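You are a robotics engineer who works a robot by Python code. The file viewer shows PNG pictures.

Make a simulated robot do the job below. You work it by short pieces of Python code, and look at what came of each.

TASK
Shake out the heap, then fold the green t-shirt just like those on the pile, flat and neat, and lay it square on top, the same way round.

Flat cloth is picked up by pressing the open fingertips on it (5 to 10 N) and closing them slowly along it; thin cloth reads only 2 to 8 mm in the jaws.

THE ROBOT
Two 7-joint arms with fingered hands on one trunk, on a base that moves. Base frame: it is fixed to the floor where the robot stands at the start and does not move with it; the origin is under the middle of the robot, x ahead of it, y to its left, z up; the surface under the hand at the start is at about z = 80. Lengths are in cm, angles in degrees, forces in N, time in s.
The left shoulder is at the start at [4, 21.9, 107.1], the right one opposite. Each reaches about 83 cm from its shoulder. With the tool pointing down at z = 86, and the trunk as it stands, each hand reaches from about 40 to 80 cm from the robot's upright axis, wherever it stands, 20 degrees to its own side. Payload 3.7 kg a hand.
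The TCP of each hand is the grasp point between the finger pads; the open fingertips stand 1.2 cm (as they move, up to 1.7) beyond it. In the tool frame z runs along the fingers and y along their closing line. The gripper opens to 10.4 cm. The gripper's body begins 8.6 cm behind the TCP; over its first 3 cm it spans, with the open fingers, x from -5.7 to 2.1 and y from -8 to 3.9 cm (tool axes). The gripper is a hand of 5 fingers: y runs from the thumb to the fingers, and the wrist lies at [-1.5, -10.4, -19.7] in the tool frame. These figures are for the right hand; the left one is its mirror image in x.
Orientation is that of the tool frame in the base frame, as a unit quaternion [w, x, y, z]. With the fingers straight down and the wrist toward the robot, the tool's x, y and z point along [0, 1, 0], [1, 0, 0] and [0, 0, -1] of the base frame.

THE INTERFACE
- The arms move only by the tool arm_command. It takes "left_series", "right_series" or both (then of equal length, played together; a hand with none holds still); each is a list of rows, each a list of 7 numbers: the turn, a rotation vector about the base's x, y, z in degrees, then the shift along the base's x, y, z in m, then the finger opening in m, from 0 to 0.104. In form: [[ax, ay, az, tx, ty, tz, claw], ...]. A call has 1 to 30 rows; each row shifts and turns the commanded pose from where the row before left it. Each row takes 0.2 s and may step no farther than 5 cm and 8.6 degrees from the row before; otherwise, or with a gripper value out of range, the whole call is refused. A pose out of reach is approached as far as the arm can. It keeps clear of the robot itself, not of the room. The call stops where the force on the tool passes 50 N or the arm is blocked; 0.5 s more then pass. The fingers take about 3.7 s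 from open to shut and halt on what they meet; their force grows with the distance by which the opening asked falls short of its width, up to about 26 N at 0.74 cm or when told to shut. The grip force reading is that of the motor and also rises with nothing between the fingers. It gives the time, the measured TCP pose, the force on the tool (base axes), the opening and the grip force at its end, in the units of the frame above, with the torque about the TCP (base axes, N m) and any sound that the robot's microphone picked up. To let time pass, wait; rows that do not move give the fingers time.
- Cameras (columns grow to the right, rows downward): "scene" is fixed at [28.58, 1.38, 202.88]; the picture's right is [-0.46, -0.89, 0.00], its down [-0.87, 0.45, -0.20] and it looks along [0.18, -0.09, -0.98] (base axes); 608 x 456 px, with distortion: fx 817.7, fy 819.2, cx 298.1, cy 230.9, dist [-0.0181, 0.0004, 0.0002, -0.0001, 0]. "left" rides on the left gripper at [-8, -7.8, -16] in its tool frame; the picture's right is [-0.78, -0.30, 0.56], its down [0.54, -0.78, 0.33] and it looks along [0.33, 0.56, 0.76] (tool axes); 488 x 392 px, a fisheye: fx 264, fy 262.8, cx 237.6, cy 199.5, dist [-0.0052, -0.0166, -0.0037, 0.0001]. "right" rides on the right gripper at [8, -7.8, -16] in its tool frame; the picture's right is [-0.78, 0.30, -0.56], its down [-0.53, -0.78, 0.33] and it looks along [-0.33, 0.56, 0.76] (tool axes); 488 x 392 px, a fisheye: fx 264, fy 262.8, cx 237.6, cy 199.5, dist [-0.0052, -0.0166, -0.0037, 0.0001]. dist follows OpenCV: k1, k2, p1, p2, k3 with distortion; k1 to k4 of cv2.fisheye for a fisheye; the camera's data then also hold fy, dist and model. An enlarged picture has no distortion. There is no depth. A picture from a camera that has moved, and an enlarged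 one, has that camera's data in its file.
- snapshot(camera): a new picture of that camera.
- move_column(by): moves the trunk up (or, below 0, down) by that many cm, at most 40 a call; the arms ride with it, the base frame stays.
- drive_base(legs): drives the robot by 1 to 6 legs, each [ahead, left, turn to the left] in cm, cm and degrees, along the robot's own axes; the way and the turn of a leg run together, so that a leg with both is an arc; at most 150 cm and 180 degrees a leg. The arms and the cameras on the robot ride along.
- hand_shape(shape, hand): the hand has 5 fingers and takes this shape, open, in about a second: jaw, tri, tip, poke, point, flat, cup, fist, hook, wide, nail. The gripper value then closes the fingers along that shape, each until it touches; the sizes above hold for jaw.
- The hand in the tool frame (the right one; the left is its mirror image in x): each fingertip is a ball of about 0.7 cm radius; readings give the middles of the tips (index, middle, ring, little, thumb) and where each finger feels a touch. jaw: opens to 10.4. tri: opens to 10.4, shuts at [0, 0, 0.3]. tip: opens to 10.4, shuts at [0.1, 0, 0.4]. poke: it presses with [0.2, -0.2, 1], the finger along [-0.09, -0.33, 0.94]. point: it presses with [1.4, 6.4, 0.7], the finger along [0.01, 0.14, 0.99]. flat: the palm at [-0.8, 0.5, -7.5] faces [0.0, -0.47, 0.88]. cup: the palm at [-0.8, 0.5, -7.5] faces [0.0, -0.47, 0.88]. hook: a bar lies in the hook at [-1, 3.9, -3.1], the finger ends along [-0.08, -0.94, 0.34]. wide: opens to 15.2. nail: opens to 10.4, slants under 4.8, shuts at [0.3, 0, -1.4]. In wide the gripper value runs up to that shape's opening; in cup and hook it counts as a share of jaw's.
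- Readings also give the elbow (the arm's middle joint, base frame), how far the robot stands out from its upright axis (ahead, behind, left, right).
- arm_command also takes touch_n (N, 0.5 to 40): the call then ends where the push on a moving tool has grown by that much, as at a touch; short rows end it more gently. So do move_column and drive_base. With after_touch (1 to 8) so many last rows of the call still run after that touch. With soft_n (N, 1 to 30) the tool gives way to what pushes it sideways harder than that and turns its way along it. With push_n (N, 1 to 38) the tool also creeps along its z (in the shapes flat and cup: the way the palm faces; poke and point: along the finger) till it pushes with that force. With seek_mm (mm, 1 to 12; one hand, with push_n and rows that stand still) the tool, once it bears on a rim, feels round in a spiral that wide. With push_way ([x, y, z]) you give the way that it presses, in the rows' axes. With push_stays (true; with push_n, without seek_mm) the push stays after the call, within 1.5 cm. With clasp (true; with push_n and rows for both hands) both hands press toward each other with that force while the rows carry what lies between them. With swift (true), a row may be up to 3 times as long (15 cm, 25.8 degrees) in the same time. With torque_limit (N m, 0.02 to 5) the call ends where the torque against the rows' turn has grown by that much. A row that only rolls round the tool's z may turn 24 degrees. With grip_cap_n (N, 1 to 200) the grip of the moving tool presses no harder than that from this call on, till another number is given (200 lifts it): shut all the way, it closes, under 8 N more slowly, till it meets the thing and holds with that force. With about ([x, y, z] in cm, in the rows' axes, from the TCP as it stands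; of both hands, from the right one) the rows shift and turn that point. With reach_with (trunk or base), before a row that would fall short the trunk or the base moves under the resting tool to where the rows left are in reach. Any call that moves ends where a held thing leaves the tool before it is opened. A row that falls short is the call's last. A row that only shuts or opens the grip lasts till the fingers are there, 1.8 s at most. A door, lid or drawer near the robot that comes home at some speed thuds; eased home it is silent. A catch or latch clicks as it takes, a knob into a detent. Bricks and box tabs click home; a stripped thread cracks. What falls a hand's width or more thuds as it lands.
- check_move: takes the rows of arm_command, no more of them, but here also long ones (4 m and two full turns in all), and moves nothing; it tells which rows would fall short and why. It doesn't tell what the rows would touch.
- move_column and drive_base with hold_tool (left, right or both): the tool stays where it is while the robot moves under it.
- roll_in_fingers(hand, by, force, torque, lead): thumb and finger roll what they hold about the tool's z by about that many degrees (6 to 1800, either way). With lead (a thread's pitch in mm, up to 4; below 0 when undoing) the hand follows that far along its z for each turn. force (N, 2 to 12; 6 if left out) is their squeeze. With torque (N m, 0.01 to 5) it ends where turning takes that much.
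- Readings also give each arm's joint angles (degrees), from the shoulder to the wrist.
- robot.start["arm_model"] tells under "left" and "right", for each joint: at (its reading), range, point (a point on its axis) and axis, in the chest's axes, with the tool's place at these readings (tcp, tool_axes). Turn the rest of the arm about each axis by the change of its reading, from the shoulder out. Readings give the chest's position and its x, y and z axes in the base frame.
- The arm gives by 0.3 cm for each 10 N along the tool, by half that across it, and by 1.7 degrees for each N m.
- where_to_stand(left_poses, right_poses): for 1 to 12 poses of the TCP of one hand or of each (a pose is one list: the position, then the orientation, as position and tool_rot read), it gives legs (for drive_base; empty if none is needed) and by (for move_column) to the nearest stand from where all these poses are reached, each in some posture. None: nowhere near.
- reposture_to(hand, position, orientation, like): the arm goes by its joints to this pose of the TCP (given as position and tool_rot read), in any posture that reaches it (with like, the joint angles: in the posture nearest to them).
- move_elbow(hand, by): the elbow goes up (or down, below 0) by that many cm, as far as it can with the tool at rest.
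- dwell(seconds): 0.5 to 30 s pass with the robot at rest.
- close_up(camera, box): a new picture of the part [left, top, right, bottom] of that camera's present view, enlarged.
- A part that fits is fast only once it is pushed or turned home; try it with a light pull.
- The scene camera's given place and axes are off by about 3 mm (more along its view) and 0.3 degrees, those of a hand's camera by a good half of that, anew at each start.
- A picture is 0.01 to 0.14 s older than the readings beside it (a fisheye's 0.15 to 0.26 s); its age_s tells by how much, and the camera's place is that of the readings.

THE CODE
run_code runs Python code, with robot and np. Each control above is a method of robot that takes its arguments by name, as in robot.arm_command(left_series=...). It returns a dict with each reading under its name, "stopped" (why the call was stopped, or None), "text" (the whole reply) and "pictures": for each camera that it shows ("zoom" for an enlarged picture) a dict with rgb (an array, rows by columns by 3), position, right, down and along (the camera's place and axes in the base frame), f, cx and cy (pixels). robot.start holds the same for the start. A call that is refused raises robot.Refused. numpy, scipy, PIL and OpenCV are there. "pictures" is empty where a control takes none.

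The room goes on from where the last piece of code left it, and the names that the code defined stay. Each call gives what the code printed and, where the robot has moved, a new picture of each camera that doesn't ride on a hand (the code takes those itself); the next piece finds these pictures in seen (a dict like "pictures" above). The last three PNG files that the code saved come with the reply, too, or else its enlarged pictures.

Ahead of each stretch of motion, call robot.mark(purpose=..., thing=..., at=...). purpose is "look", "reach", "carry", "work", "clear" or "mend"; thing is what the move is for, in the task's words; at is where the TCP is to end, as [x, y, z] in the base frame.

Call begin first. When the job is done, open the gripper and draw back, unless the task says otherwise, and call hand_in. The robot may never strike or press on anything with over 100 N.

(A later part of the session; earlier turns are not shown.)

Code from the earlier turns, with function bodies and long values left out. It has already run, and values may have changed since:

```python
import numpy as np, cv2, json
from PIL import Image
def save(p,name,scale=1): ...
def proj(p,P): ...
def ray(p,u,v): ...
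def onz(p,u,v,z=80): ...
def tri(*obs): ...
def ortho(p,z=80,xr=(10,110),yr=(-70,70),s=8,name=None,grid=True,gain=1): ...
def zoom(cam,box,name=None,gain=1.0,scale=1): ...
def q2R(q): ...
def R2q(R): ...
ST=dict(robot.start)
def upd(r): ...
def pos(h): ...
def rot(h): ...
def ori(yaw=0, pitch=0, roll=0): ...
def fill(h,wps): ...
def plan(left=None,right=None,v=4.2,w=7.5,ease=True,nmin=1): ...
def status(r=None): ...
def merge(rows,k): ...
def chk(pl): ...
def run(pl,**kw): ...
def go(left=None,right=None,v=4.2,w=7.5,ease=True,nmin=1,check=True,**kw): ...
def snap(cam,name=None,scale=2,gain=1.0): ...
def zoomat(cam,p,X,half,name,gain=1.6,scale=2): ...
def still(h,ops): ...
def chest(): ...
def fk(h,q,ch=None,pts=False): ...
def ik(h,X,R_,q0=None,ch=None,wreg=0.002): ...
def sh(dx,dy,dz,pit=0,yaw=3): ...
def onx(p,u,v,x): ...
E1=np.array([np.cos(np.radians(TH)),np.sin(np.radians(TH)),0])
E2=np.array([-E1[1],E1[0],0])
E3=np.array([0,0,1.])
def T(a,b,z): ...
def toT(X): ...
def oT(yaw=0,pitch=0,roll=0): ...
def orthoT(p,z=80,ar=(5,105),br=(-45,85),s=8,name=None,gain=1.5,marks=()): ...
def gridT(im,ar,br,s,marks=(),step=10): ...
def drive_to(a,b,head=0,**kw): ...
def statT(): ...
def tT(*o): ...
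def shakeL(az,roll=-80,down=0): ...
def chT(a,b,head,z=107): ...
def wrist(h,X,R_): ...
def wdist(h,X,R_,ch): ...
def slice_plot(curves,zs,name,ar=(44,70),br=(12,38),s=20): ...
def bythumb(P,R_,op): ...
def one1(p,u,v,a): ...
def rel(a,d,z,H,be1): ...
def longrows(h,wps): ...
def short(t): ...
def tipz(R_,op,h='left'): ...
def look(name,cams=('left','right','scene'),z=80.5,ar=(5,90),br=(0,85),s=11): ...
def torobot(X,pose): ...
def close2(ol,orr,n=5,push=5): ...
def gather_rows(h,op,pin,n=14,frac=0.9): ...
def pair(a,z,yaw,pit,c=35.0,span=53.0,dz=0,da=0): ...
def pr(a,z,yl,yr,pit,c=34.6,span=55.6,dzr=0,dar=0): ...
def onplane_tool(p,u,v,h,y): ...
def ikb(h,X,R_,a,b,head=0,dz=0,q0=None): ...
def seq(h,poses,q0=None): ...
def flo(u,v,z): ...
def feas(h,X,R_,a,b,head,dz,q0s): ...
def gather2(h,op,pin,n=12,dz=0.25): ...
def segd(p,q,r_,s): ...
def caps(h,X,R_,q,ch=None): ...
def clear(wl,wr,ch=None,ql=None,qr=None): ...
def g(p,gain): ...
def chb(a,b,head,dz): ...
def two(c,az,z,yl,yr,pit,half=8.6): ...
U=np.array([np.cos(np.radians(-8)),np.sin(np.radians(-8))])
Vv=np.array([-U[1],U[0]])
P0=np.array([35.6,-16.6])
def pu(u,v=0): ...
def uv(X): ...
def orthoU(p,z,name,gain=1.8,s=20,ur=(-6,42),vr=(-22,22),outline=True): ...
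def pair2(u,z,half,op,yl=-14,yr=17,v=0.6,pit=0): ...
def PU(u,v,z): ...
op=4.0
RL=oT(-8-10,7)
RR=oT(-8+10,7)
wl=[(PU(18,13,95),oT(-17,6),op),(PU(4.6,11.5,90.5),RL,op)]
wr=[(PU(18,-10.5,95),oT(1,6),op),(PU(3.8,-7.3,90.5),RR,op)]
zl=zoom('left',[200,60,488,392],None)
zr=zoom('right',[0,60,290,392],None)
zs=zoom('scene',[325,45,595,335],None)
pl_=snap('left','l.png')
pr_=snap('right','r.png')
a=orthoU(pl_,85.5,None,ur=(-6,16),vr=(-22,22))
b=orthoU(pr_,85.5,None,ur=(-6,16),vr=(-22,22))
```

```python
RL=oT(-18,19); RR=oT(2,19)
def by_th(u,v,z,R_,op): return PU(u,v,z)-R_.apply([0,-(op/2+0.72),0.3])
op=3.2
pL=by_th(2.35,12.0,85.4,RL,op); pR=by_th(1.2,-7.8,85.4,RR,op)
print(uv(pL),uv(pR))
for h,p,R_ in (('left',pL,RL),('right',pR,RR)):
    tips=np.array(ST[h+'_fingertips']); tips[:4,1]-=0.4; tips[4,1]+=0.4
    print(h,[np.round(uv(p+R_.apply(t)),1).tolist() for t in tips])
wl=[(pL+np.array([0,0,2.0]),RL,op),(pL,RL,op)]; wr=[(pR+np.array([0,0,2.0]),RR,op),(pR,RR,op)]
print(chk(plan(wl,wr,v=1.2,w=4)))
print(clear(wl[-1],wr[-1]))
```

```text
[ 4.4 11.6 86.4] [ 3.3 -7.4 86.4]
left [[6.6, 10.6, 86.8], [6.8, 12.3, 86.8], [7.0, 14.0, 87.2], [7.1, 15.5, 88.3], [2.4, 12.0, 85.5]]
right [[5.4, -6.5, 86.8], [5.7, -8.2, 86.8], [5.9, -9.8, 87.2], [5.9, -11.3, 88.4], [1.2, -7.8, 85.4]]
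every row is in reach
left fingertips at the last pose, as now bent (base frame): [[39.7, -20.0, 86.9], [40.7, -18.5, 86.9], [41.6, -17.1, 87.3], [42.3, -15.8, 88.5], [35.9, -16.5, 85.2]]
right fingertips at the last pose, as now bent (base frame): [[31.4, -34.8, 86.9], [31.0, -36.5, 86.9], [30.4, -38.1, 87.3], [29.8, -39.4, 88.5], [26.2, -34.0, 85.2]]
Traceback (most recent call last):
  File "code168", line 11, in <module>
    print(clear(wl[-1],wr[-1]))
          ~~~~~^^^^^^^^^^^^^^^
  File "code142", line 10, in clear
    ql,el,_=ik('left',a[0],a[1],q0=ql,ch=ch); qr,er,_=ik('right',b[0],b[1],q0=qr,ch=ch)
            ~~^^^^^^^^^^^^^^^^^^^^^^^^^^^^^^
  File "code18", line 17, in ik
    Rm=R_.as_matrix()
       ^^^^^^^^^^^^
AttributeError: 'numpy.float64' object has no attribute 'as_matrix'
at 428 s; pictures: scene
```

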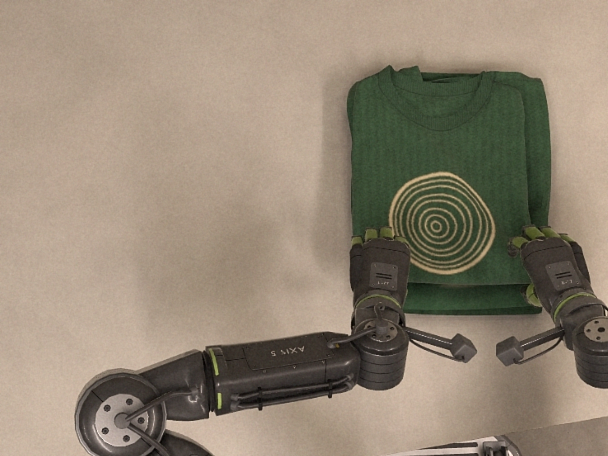

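```python
print(clear(wl,wr))
```

```text
[42. -6. 88.] [ 38. -24.  88.] 0.0 0.0 [(np.float64(4.2), 'cam', 'cam'), (np.float64(11.0), 'cam', 'palm')] qL [ 49. 140. -73.] qR [ 34. 139.  80.]
[42. -6. 86.] [ 38. -24.  86.] 0.0 0.0 [(np.float64(4.2), 'cam', 'cam'), (np.float64(10.9), 'cam', 'palm')] qL [ 48. 140. -73.] qR [ 33. 139.  80.]
None
at 428 s; pictures: none, as the robot has not moved
```

```python
robot.mark(purpose='mend',thing='green t-shirt',at=[float(x) for x in pL])
r=go(left=wl,right=wr,v=1.3,w=4)
print(r['stopped'],uv(pos('left')),uv(pos('right')),r['left_contact_force'],r['right_contact_force'],r['left_opening'],r['right_opening'],r.get('left_touch'),r.get('right_touch'))
pl_=snap('left','l.png',gain=1.5); pr_=snap('right','r.png',gain=1.5)
```

```text
rows=7 wall=44.5
None [ 4.4 11.6 86.5] [ 3.3 -7.5 86.4] [0.1, 0.0, 0.5] [-0.4, -0.2, 0.3] 3.21 3.29 None None
at 431 s; pictures: scene, l.png, r.png
```

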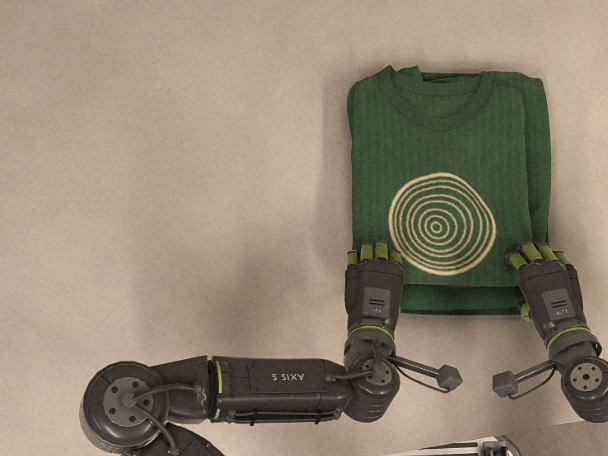

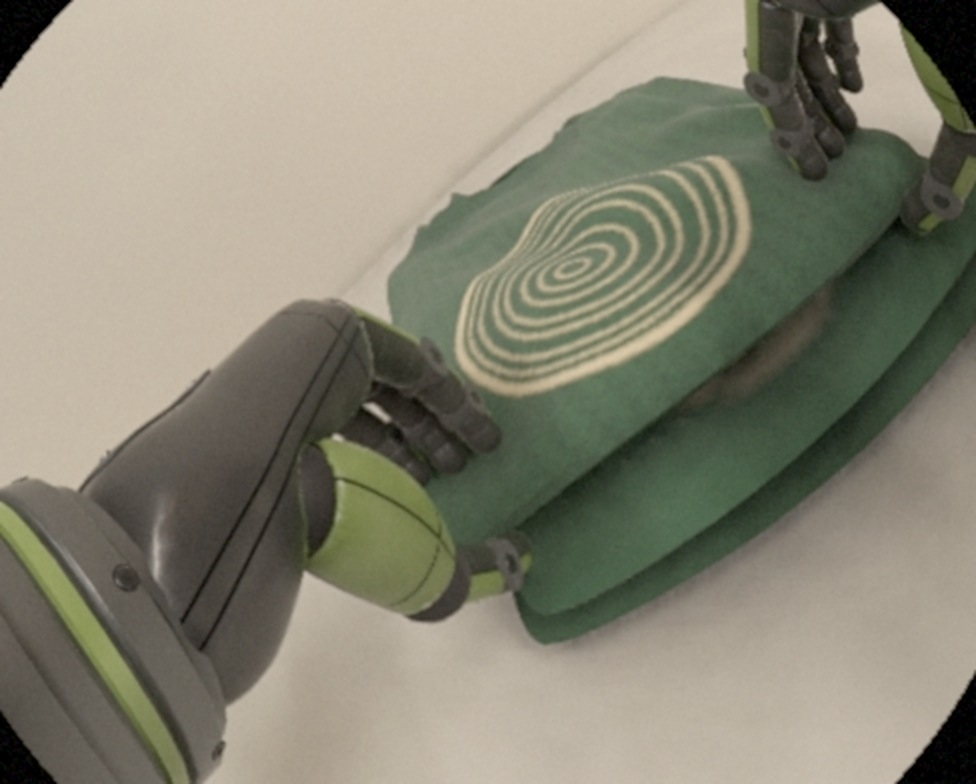

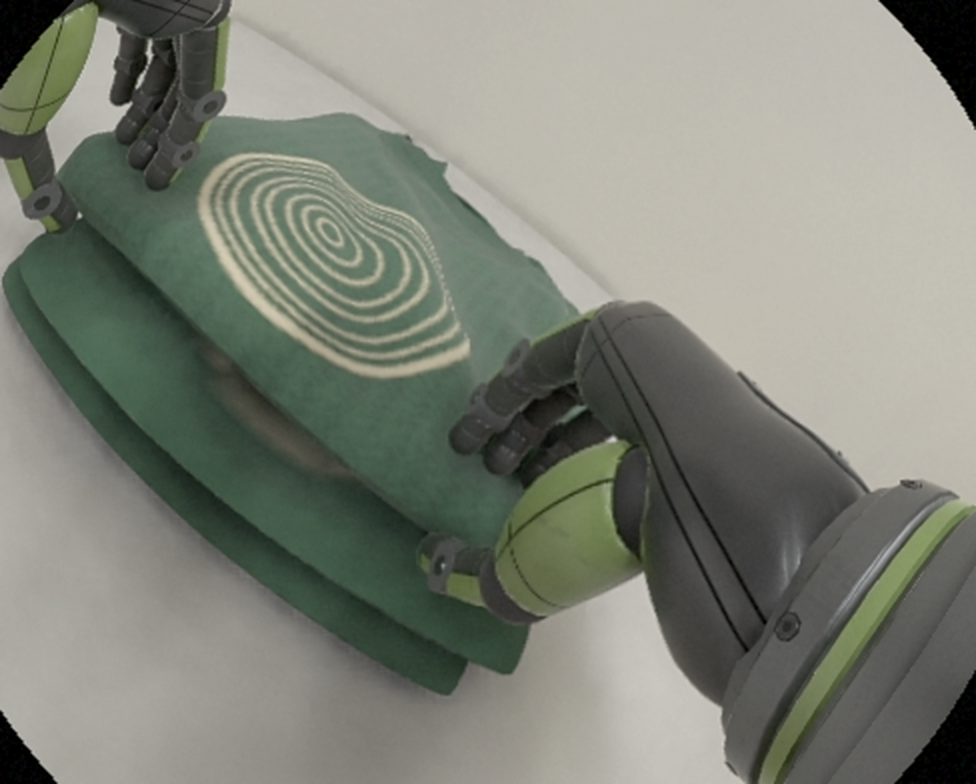

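```python
def rows_for(h,n=8,fwd=1.35,dz=0.6,op=3.2):
    fw=rot(h).apply([0,1,0]); fw[2]=0; fw/=np.linalg.norm(fw)
    ops=np.linspace(op,0,n+1)[1:]
    dzs=np.array([2,2,1.5,1,1,0.5,0,0]); dzs=dzs/dzs.sum()*dz
    return [[0,0,0,float(fw[0]*fwd/n/100),float(fw[1]*fwd/n/100),float(-d/100),float(max(o,0)/100)] for o,d in zip(ops,dzs)]+[[0,0,0,0,0,0,0.0]]
r=run({'left':rows_for('left'),'right':rows_for('right')},grip_cap_n=10)
print(r['stopped'],uv(pos('left')),uv(pos('right')),r['left_contact_force'],r['right_contact_force'],r['left_opening'],r['right_opening'],r['left_grasp_force'],r['right_grasp_force'],r.get('left_touch'),r.get('right_touch'))
pl_=snap('left','l.png',gain=1.5); pr_=snap('right','r.png',gain=1.5)
zs=zoom('scene',[325,45,595,335],None); _=orthoU(zs,86,'o.png')
```

```text
rows=9 wall=129.5
None [ 5.7 11.4 85.8] [ 4.6 -7.3 85.9] [-0.4, 0.0, 2.0] [-1.3, 0.5, 1.2] 1.12 1.25 10.3 9.6 None None
at 434 s; pictures: scene, l.png, r.png, o.png
```

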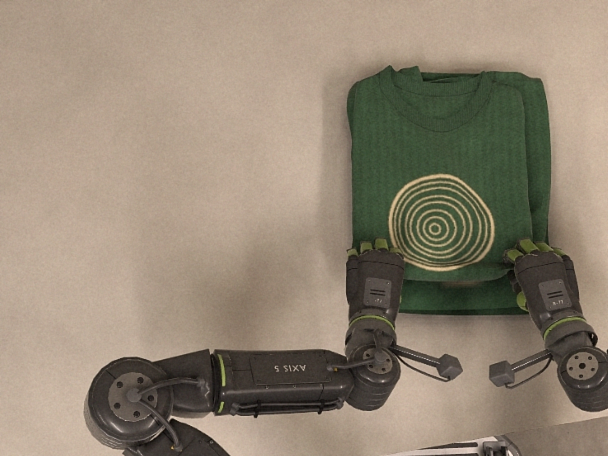

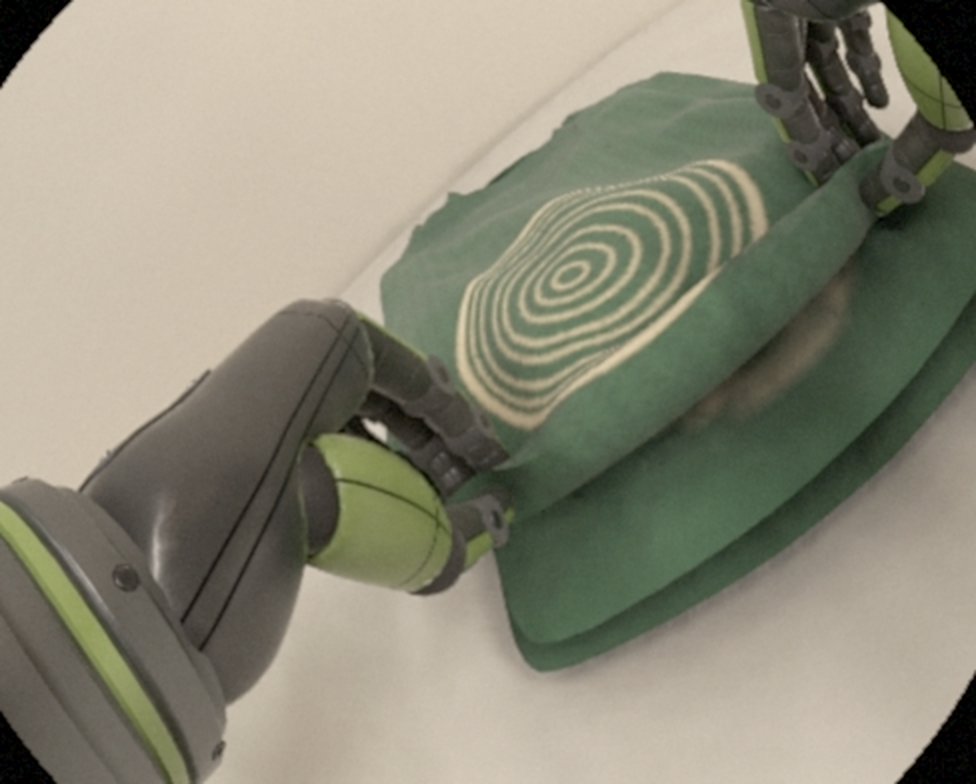

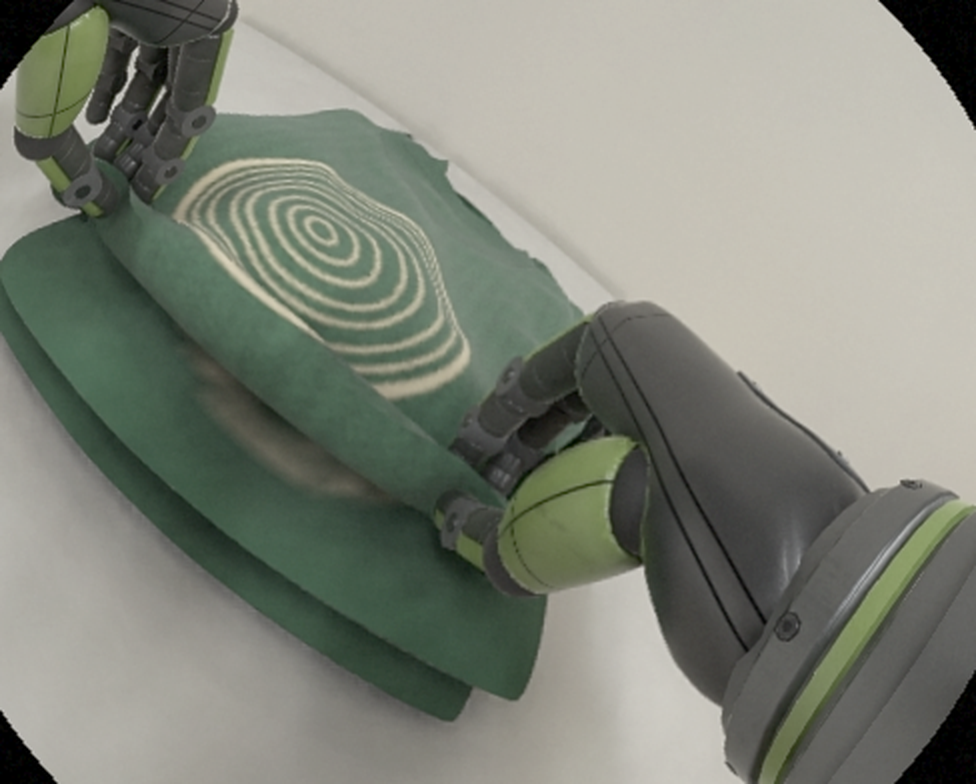

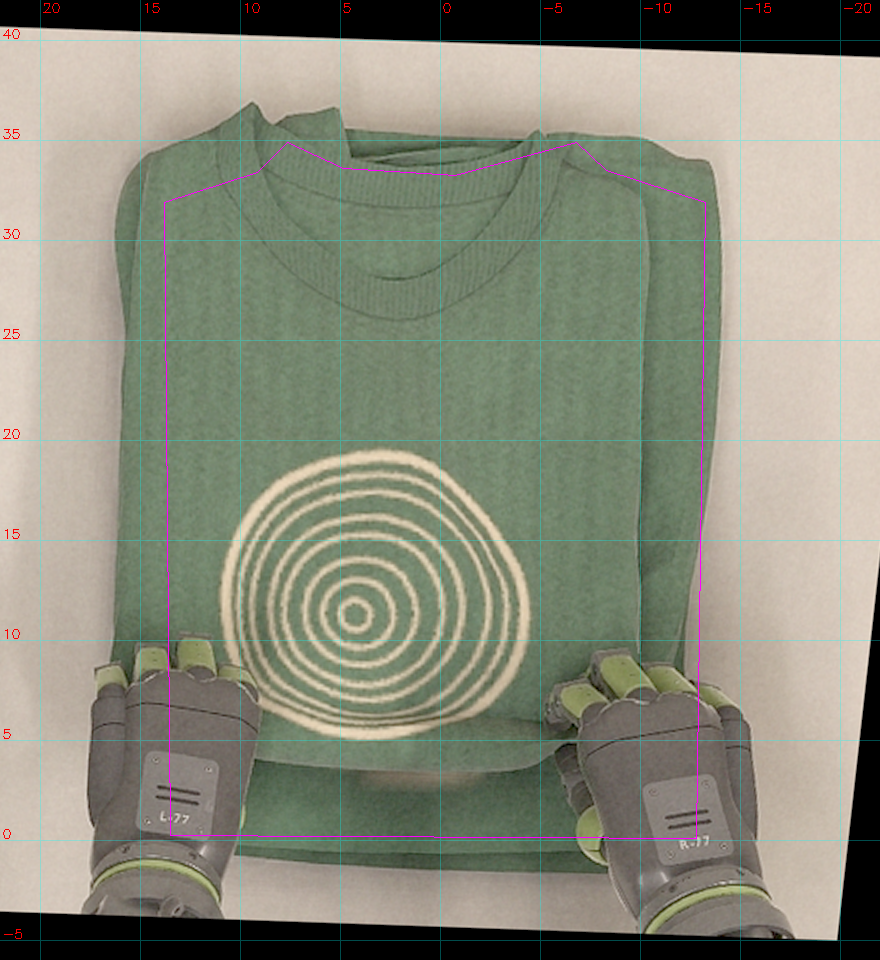

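```python
uL=uv(pos('left')); uR=uv(pos('right'))
RL2=oT(-15.2,19); RR2=oT(4.8,19)
def path(u0,du,dv,Ra,Rb):
    return [(PU(u0[0]+0.2*du,u0[1]+0.15*dv,86.7),Ra,0),(PU(u0[0]+0.8*du,u0[1]+0.8*dv,86.9),Rb,0),(PU(u0[0]+du,u0[1]+dv,86.3),Rb,0)]
wl=path(uL,-3.1,-2.8,RL,RL2); wr=path(uR,-2.15,-2.85,RR,RR2)
clear(wl,wr)
robot.mark(purpose='mend',thing='green t-shirt',at=[float(x) for x in wl[-1][0]])
r=go(left=wl,right=wr,v=0.9,w=3)
print(r['stopped'],uv(pos('left')),uv(pos('right')),r['left_contact_force'],r['right_contact_force'],r['left_opening'],r['right_opening'],r['left_grasp_force'],r['right_grasp_force'])
pl_=snap('left','l.png',gain=1.5); pr_=snap('right','r.png',gain=1.5)
zs=zoom('scene',[325,45,595,335],None); _=orthoU(zs,86,'o.png')
```

```text
[42. -6. 87.] [ 39. -25.  87.] 0.0 0.0 [(np.float64(3.8), 'cam', 'cam'), (np.float64(10.6), 'cam', 'palm')] qL [ 46. 138. -73.] qR [ 34. 137.  78.]
[40. -8. 87.] [ 37. -26.  87.] 0.0 0.0 [(np.float64(3.9), 'cam', 'cam'), (np.float64(10.7), 'cam', 'palm')] qL [ 40. 140. -82.] qR [ 40. 141.  74.]
[39. -8. 86.] [ 37. -27.  86.] 0.0 0.12 [(np.float64(3.9), 'cam', 'cam'), (np.float64(10.6), 'cam', 'palm')] qL [ 38. 141. -84.] qR [ 41. 142.  75.]
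rows=8 wall=107.5
None [ 2.6  8.6 86.3] [  2.5 -10.2  86.2] [0.3, -0.2, 0.3] [1.1, 0.8, 0.7] 0.97 1.23 9.8 10.1
at 438 s; pictures: scene, l.png, r.png, o.png
```

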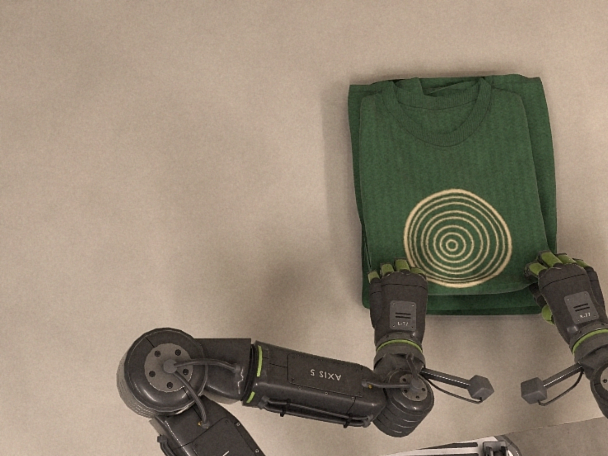

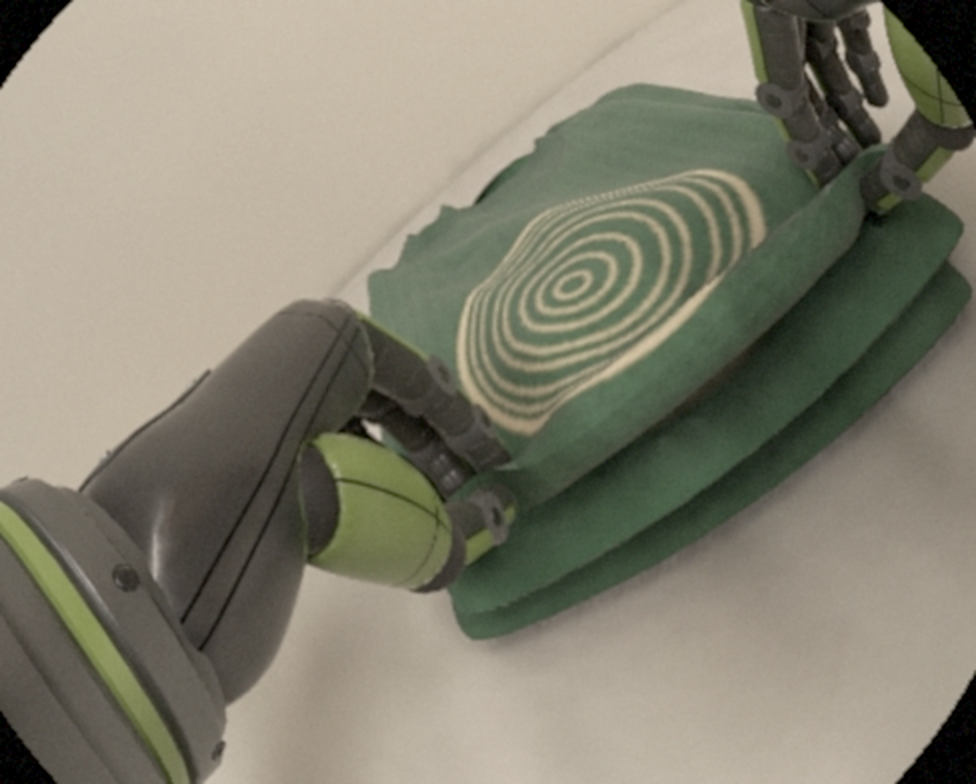

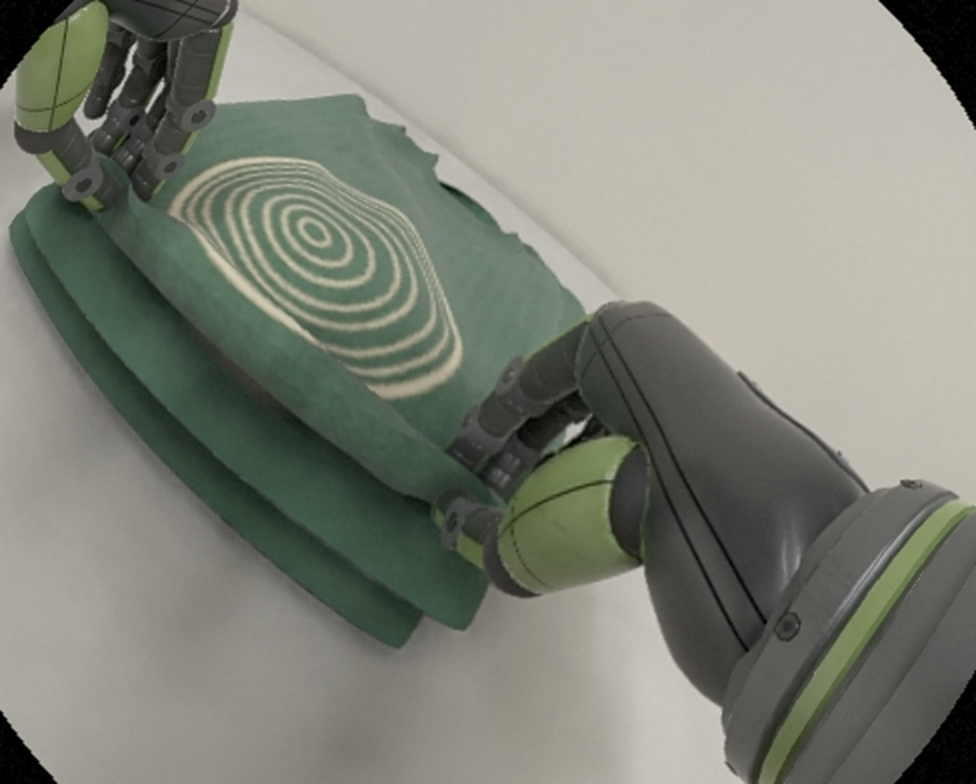

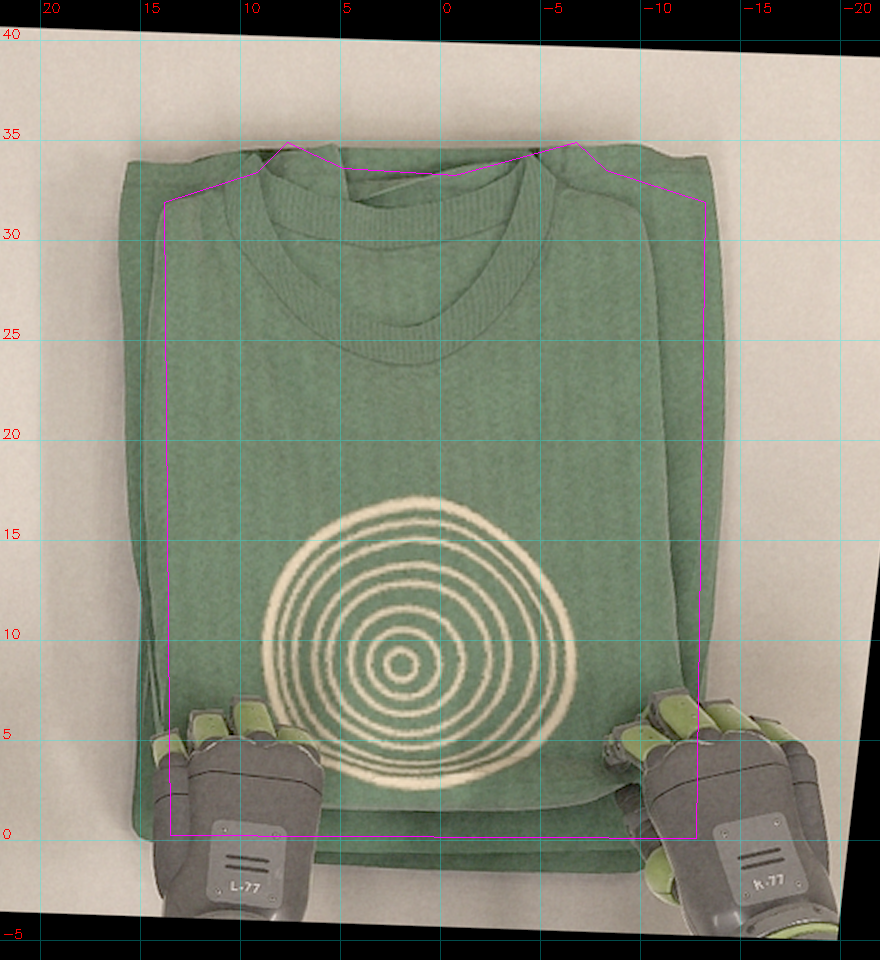

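```python
uL=uv(pos('left')); uR=uv(pos('right'))
def rel(h,u0,R_):
    fw=R_.apply([0,1,0]); fw[2]=0; fw/=np.linalg.norm(fw)
    a=PU(u0[0]-0.55,u0[1]-0.35,86.0)
    return a,fw
aL,fL=rel('left',uL,RL2); aR,fR=rel('right',uR,RR2)
def mk(h,a,fw,o0):
    d=(a-pos(h)); rows=[[0,0,0,*map(float,d/2/100),0.0]]*2
    n=5; o1=3.8
    for i in range(n):
        o=o0+(o1-o0)*(i+1)/n
        rows.append([0,0,0,*map(float,(-fw*(o1-o0)/2*0.93/n+np.array([0,0,0.5/n]))/100),o/100])
    rows.append([0,0,0,0,0,0.002,o1/100])
    for dz in (0.6,1.2,1.6,1.0):
        rows.append([0,0,0,*map(float,(-fw*0.15*dz+np.array([0,0,dz]))/100),o1/100])
    return rows
pl={'left':mk('left',aL,fL,1.0),'right':mk('right',aR,fR,1.2)}
t=chk(pl); print(t[:300])
if 'every row is in reach' in t:
    robot.mark(purpose='clear',thing='green t-shirt',at=[float(x) for x in aL-fL*2+np.array([0,0,5.1])])
    r=run(pl)
    print(r['stopped'],uv(pos('left')),uv(pos('right')),r['left_contact_force'],r['right_contact_force'],r['left_opening'],r['right_opening'])
    pl_=snap('left','l.png',gain=1.5); pr_=snap('right','r.png',gain=1.5)
    zs=zoom('scene',[325,45,595,335],None); _=orthoU(zs,86,'o.png')
```

```text
left hand would fall short: row 7, 10, 11 (row 7: joint 4 at its end (1 is at the shoulder); short by 0.3 cm and 0.0 degrees; the last pose is in reach with the trunk moved by -10.0 cm; with reach_with the robot looks for a place from which the rows are in reach)
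right hand would fall short: row 4,
at 439 s; pictures: scene
```

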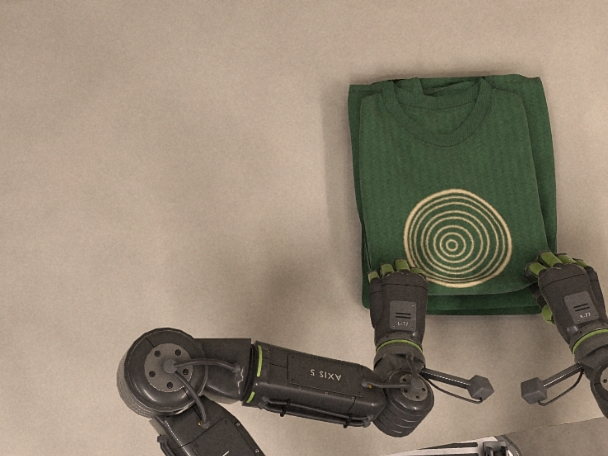

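```python
def mk(h,a,fw,o0,yaw):
    P=[pos(h)]; Q=[rot(h)]; O=[]
    def add(p,pit,o): P.append(p); Q.append(oT(yaw,pit)); O.append(o)
    add((P[0]+a)/2,18,0); add(a,16.5,0)
    n=5; o1=3.8
    for i in range(n):
        f=(i+1)/n
        add(a-fw*(o1-o0)/2*0.93*f+np.array([0,0,0.55*f]),16.5-7.5*f,o0+(o1-o0)*f)
    b=P[-1]
    for dz,pit in ((0.2,8.5),(0.8,7.5),(2.0,6),(3.6,4),(4.6,3)):
        add(b-fw*0.1*dz+np.array([0,0,dz]),pit,o1)
    return [[*map(float,np.degrees((Q[i+1]*Q[i].inv()).as_rotvec())),*map(float,(P[i+1]-P[i])/100),O[i]/100] for i in range(len(O))],P[-1]
rl,eL=mk('left',aL,fL,1.0,-15.2); rr,eR=mk('right',aR,fR,1.2,4.8)
pl={'left':rl,'right':rr}
t=chk(pl); print(t[:600])
if 'every row is in reach' in t:
    robot.mark(purpose='clear',thing='green t-shirt',at=[float(x) for x in eL])
    r=run(pl)
    print(r['stopped'],uv(pos('left')),uv(pos('right')),r['left_contact_force'],r['right_contact_force'],r['left_opening'],r['right_opening'])
    pl_=snap('left','l.png',gain=1.5); pr_=snap('right','r.png',gain=1.5)
    zs=zoom('scene',[325,45,595,335],None); _=orthoU(zs,86,'o.png')
```

```text
every row is in reach
left fingertips at the last pose, as now bent (base frame): [[33.5, -20.1, 90.9], [34.4, -18.7, 90.9], [35.0, -17.1, 91.2], [35.9, -15.9, 92.4], [32.4, -18.9, 91.0]]
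right fingertips at the last pose, as now bent (base frame): [[25.8, -36.2, 90.8], [25.4, -37.8, 90.9], [24.7, -39.4, 91.1], [24.5, -40.9, 92.4], [23.8, -36.3, 91.0]]
rows=12 wall=112.6
None [ 0.3  8.4 91.2] [  0.3 -10.9  91.2] [-0.2, 0.1, 0.1] [0.0, -0.2, -0.1] 3.71 3.68
at 441 s; pictures: scene, l.png, r.png, o.png
```

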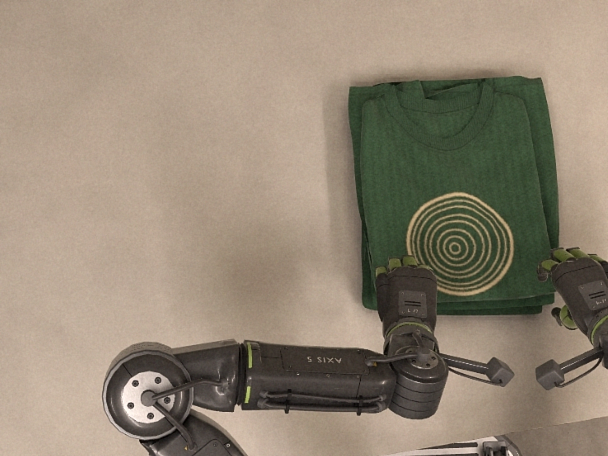

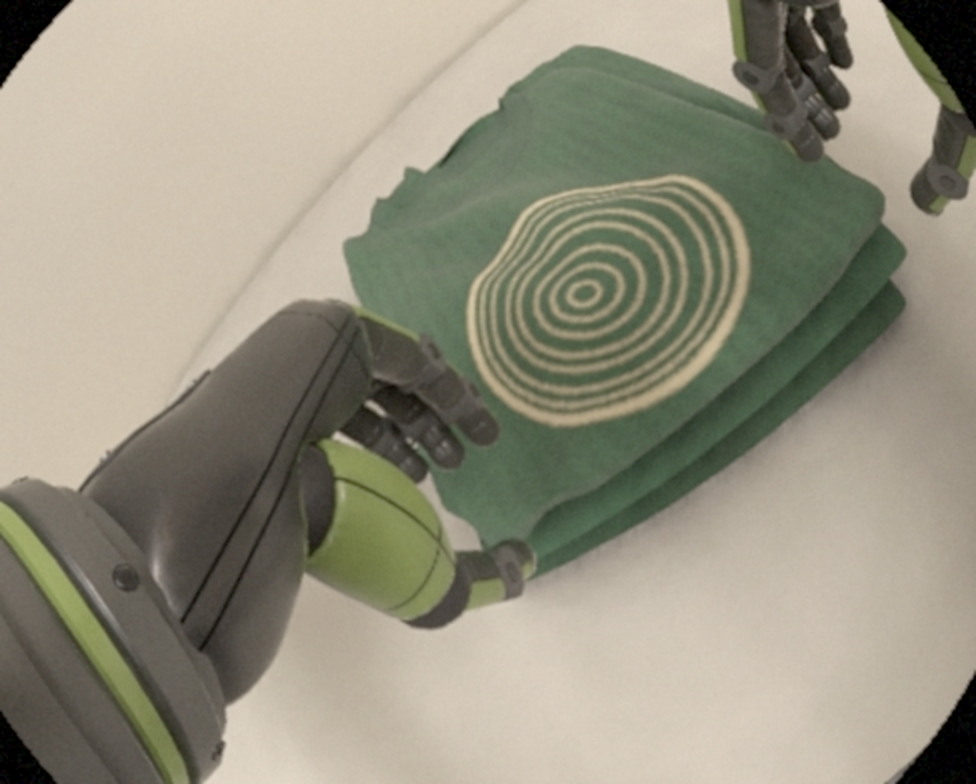

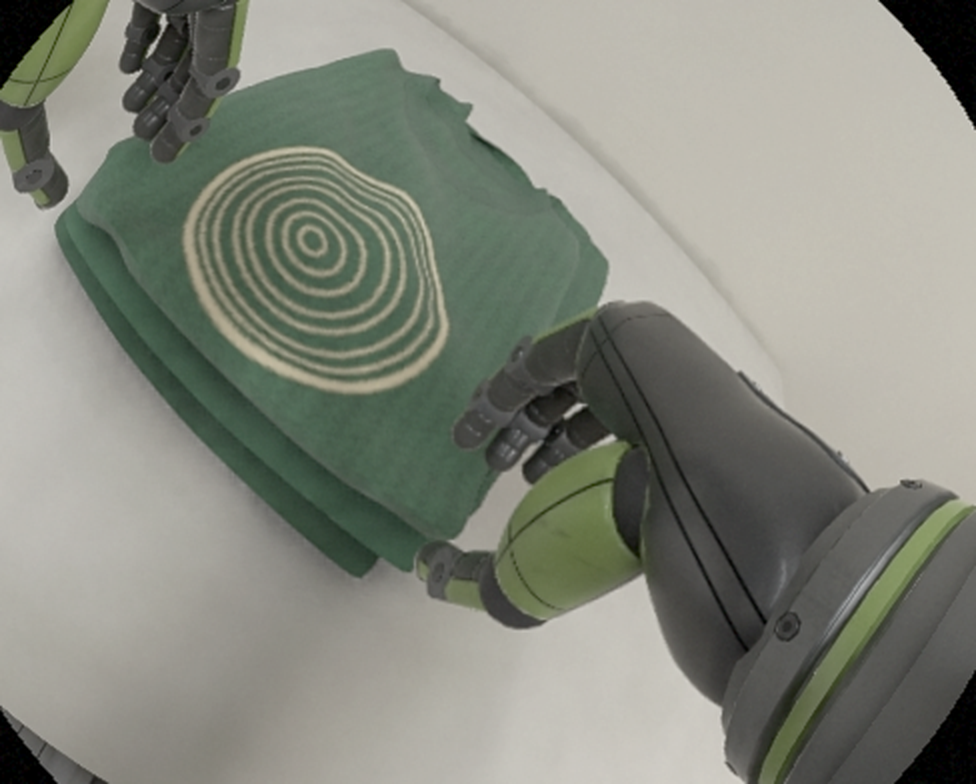

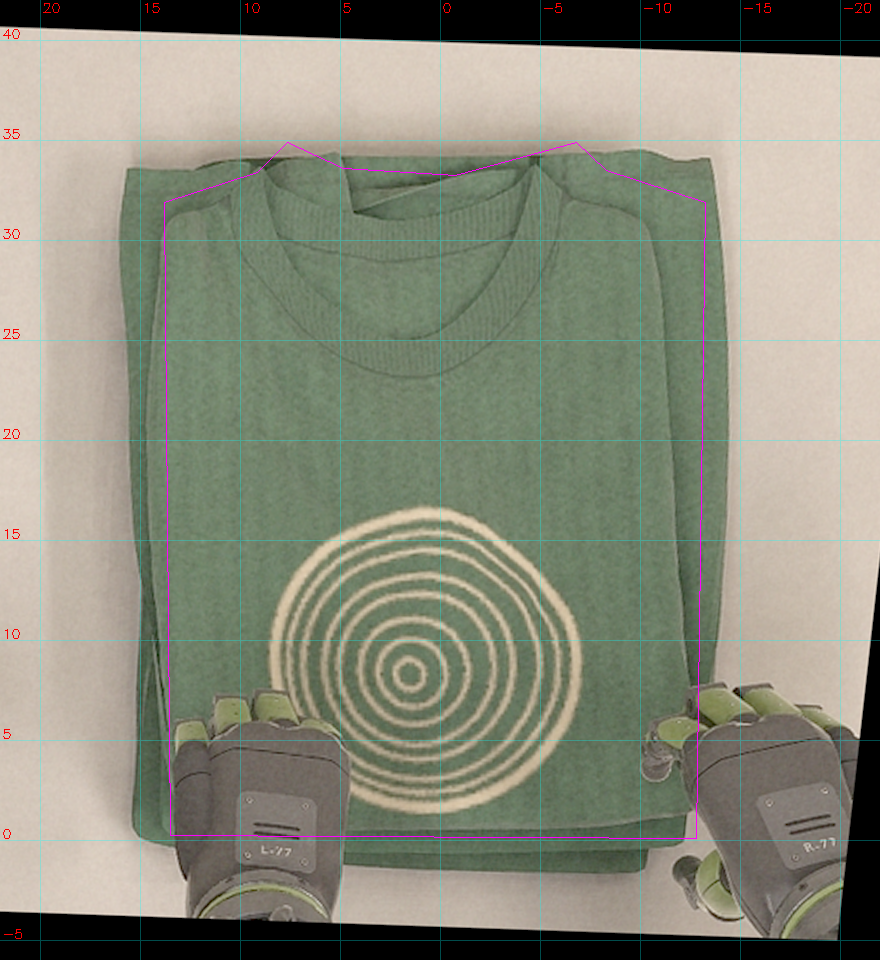

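```python
zl=zoom('left',[165,15,455,290],None); zr=zoom('right',[20,15,310,290],None)
zs=zoom('scene',[325,45,595,335],None)
from scipy.ndimage import gaussian_filter as gf
def og(p,z,ur=(-2,36),vr=(-16,17),s=10):
    A=np.arange(ur[1],ur[0],-1/s); B=np.arange(vr[1],vr[0],-1/s); BB,AA=np.meshgrid(B,A)
    Q=P0+AA[...,None]*U+BB[...,None]*Vv
    X=Q[...,0:1]*E1+Q[...,1:2]*E2+z*E3
    w=proj(p,X).astype(np.float32)
    g=cv2.GaussianBlur(np.asarray(p['rgb']).astype(np.float32).mean(2),(0,0),1.0)
    im=np.log(cv2.remap(g,w[...,0],w[...,1],cv2.INTER_LINEAR)+5)
    return gf(im,1.0)-gf(im,6)
Z=np.arange(83.5,91,0.1); C=[]
def ncc(a,b,sg=9): return gf(a*b,sg)/np.sqrt(gf(a*a,sg)*gf(b*b,sg)+1e-9)
for z in Z:
    a=og(zl,z); b=og(zr,z); C.append(ncc(a,b))
C=np.array(C); H=Z[C.argmax(0)]; M=C.max(0)
print('   v:',np.arange(12,-13,-2))
for u in range(34,-1,-2):
    print(f'{u:3d} ',' '.join(f'{H[int((36-u)*10),int((17-v)*10)]:5.1f}' if M[int((36-u)*10),int((17-v)*10)]>0.6 else '   . ' for v in range(12,-13,-2)))
def sv(p,n,g=1.7): Image.fromarray(np.clip(255*(np.asarray(p['rgb'])/255.)**(1/g),0,255).astype(np.uint8)).save(n)
sv(zl,'l.png'); sv(zr,'r.png')
```

```text
v: [ 12  10   8   6   4   2   0  -2  -4  -6  -8 -10 -12]
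 34     .     .     .     .     .     .     .     .     .     .     .     .     . 
 32     .   86.6    .     .     .     .     .     .     .     .     .     .     . 
 30     .     .     .     .     .     .     .     .     .     .     .     .     . 
 28     .     .     .     .     .   89.2    .     .     .     .     .     .     . 
 26   88.4    .     .     .   88.9    .     .     .     .   85.1    .     .     . 
 24   88.7  88.0    .     .     .     .     .     .     .   84.5    .     .   89.2
 22   88.1  88.4    .   89.6  83.5    .     .     .     .   84.3  84.9  89.4  89.2
 20   88.5  88.7    .     .   85.0  84.3    .     .     .     .   84.9  89.6  89.5
 18     .     .     .     .     .   84.9    .     .     .     .   84.8    .     . 
 16     .     .   86.3    .   90.9    .     .     .     .   88.4  88.8    .     . 
 14     .     .   87.0  86.9    .     .     .     .     .     .     .     .     . 
 12     .     .   87.4  87.4    .     .     .     .   90.1  89.1    .   89.5    . 
 10     .   90.2  87.6  87.7    .     .     .     .   90.1  89.8    .   90.3  90.9
  8     .     .   87.7  88.0    .     .     .     .   89.5  89.3  89.1    .     . 
  6     .     .   87.9  88.3    .     .     .     .   88.3  88.6  88.7    .     . 
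  4     .     .     .   88.4    .     .     .   84.1  87.1  87.7  88.1  84.6  87.8
  2     .     .     .   88.8  89.4    .     .   85.0  86.3  87.1  83.5  83.9  83.5
  0     .     .     .     .   89.9  90.7    .     .     .     .   83.5  83.9  83.6
at 441 s; pictures: l.png, r.png
```

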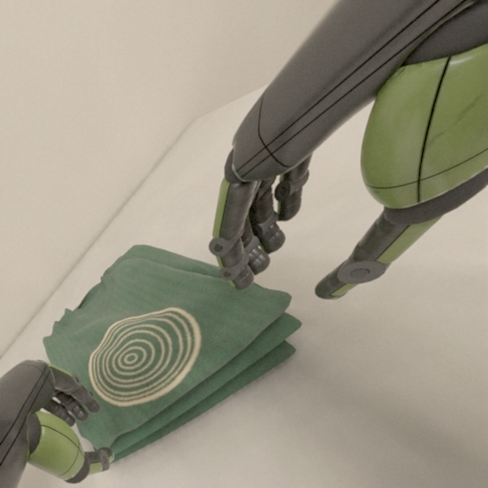

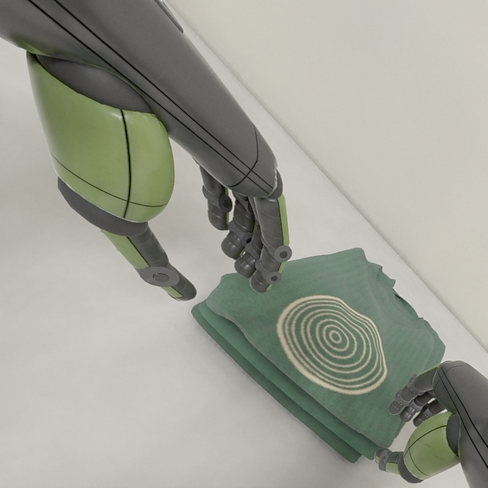

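```python
print(uv(np.array(pl_['position'])),uv(np.array(pr_['position'])),uv(np.array(zs['position'])))
zl=zoom('left',[215,70,395,230],None); zr=zoom('right',[80,55,240,215],None)
def sweep(p,q,sg=8):
    Z=np.arange(84,90.5,0.1); C=np.array([ncc(og(p,z),og(q,z),sg) for z in Z]); return Z[C.argmax(0)],C.max(0)
for nm,p in (('L',zl),('R',zr)):
    H,M=sweep(p,zs)
    print(nm,'  v:',np.arange(10,-9,-2))
    for u in range(18,0,-1):
        print(f'{u:3d} ',' '.join(f'{H[int((36-u)*10),int((17-v)*10)]:5.1f}' if M[int((36-u)*10),int((17-v)*10)]>0.6 else '   . ' for v in range(10,-9,-2)))
a=orthoU(pl_,87,None,s=14); b=orthoU(pr_,87,None,s=14); c=orthoU(zs,87,None,s=14)
Image.fromarray(np.hstack([a,c,b])).save('o.png')
```

```text
[ -9.4   1.6 106.6] [ -9.9  -4.9 106.7] [-12.4  25.  202.9]
L   v: [10  8  6  4  2  0 -2 -4 -6 -8]
 18     .     .     .   86.5    .   87.5  87.6    .     .     . 
 17     .     .     .   86.5    .   87.5  87.7    .     .   85.3
 16     .     .   86.6  86.6    .     .   87.7  87.6    .     . 
 15     .     .   86.6  86.6  84.8    .   87.7  87.5    .     . 
 14     .     .     .     .   84.8  84.8    .   87.4  87.3    . 
 13   89.3  89.5    .     .     .   84.6    .   87.3  87.4    . 
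 12   89.3  89.3    .     .   87.1    .     .     .   87.6    . 
 11   89.3  89.3    .     .     .   86.2    .   87.0    .     . 
 10   89.5  89.4    .     .     .   86.4  86.1  87.0    .     . 
  9     .     .     .     .     .     .     .     .     .     . 
  8     .     .     .     .     .     .   87.2    .     .     . 
  7     .     .     .     .     .     .   87.4    .     .     . 
  6     .     .     .     .     .     .     .     .     .     . 
  5     .     .     .     .     .     .     .     .     .     . 
  4     .     .     .     .     .     .     .     .   84.2    . 
  3     .     .     .     .     .     .   85.8  85.2  84.5    . 
  2     .     .     .   88.2  87.3  86.5  85.9  85.3    .     . 
  1     .     .     .   88.2  87.2  86.5  85.9  85.1    .     . 
R   v: [10  8  6  4  2  0 -2 -4 -6 -8]
 18     .     .     .   86.1  86.6  86.8    .     .     .     . 
 17     .   86.3    .   86.1    .   86.8  86.6    .     .     . 
 16     .   86.5  86.4  86.1    .   86.8  86.6    .     .     . 
 15     .   86.5  86.5    .   84.5  86.9    .   86.0    .     . 
 14   86.2  86.4  86.5    .     .   86.9    .   86.1    .     . 
 13   86.1  86.3  86.5    .     .   87.0    .     .     .     . 
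 12   86.0  86.1    .   86.7  86.6  87.0  87.2    .   86.5    . 
 11   85.9  86.0    .   86.7  86.7  86.9  87.4    .     .     . 
 10   85.8  85.9    .   86.7  86.7  86.9    .   85.0    .   84.1
  9   85.8  85.9    .   86.7  86.8    .   85.5  85.3  85.0  84.6
  8     .   85.8  86.2  86.6  86.7    .   85.6  85.4  85.2  85.0
  7     .     .   86.1  86.5  86.6    .   85.6  85.5  85.3  85.2
  6     .     .     .   86.5  86.5  84.3  85.6  85.4  85.3    . 
  5     .     .     .   86.5  86.3  85.8  85.5  85.3  85.3    . 
  4     .     .     .   86.4  86.1  85.8  85.5  85.4  85.3    . 
  3     .     .     .   86.1  86.0  85.8  85.6  85.5    .     . 
  2     .     .     .   86.0  85.9  85.8  85.7  85.6    .     . 
  1     .     .     .     .   85.9  85.7    .     .     .     .
at 441 s; pictures: o.png
```

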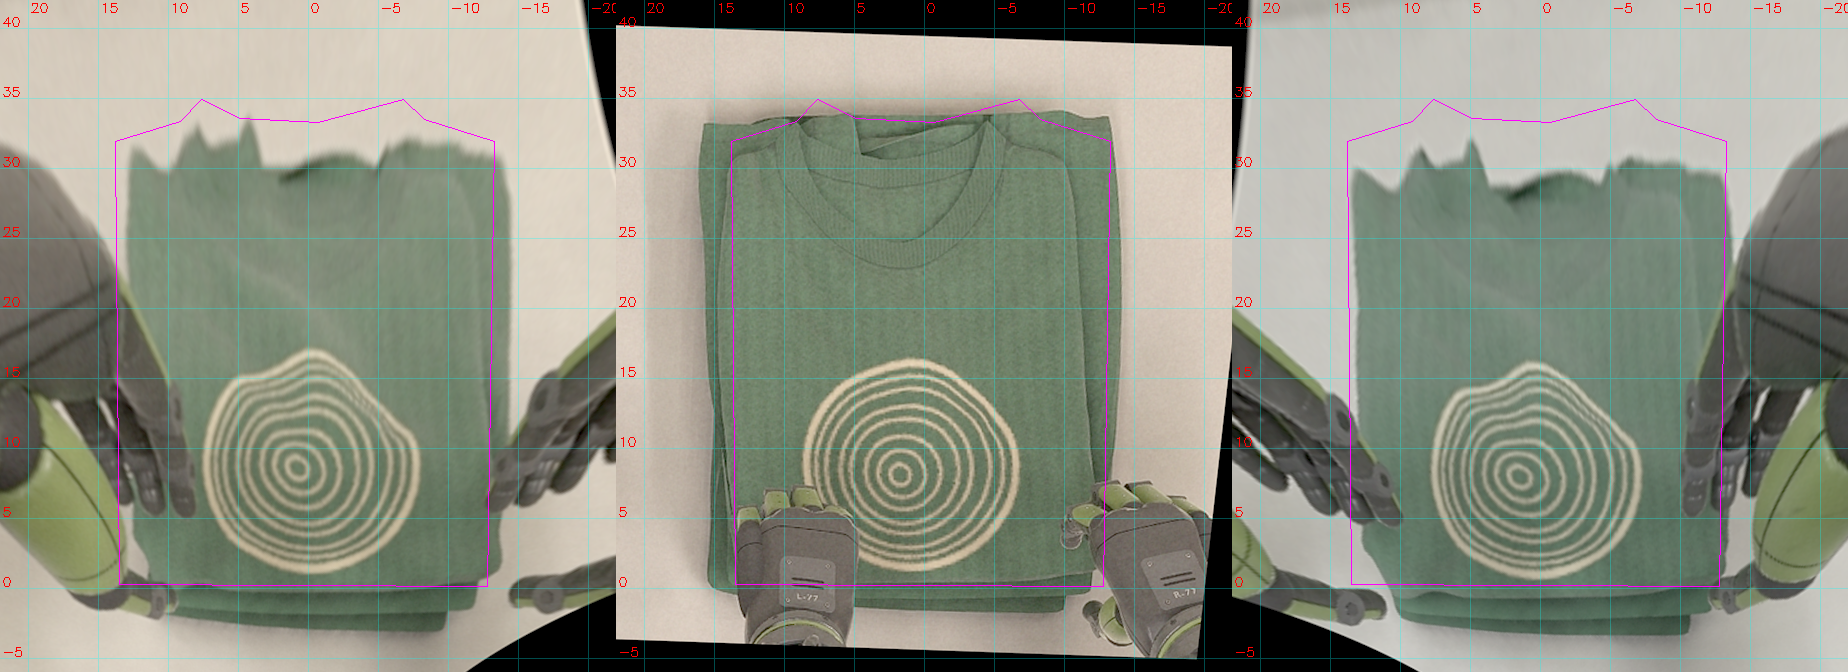

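```python
zl=zoom('left',[165,15,460,300],None); 
def sv2(p,n,g=1.7,sc=1):
    im=Image.fromarray(np.clip(255*(np.asarray(p['rgb'])/255.)**(1/g),0,255).astype(np.uint8)); im.resize((int(im.width*sc),int(im.height*sc)),Image.LANCZOS).save(n)
a=zoom('left',[200,20,370,160],None); sv2(a,'l.png',sc=2)
b=zoom('right',[140,15,310,165],None); sv2(b,'r.png',sc=2)
c=zoom('scene',[335,60,575,200],None); sv2(c,'s.png',sc=2)
```

```text
at 441 s; pictures: l.png, r.png, s.png
```

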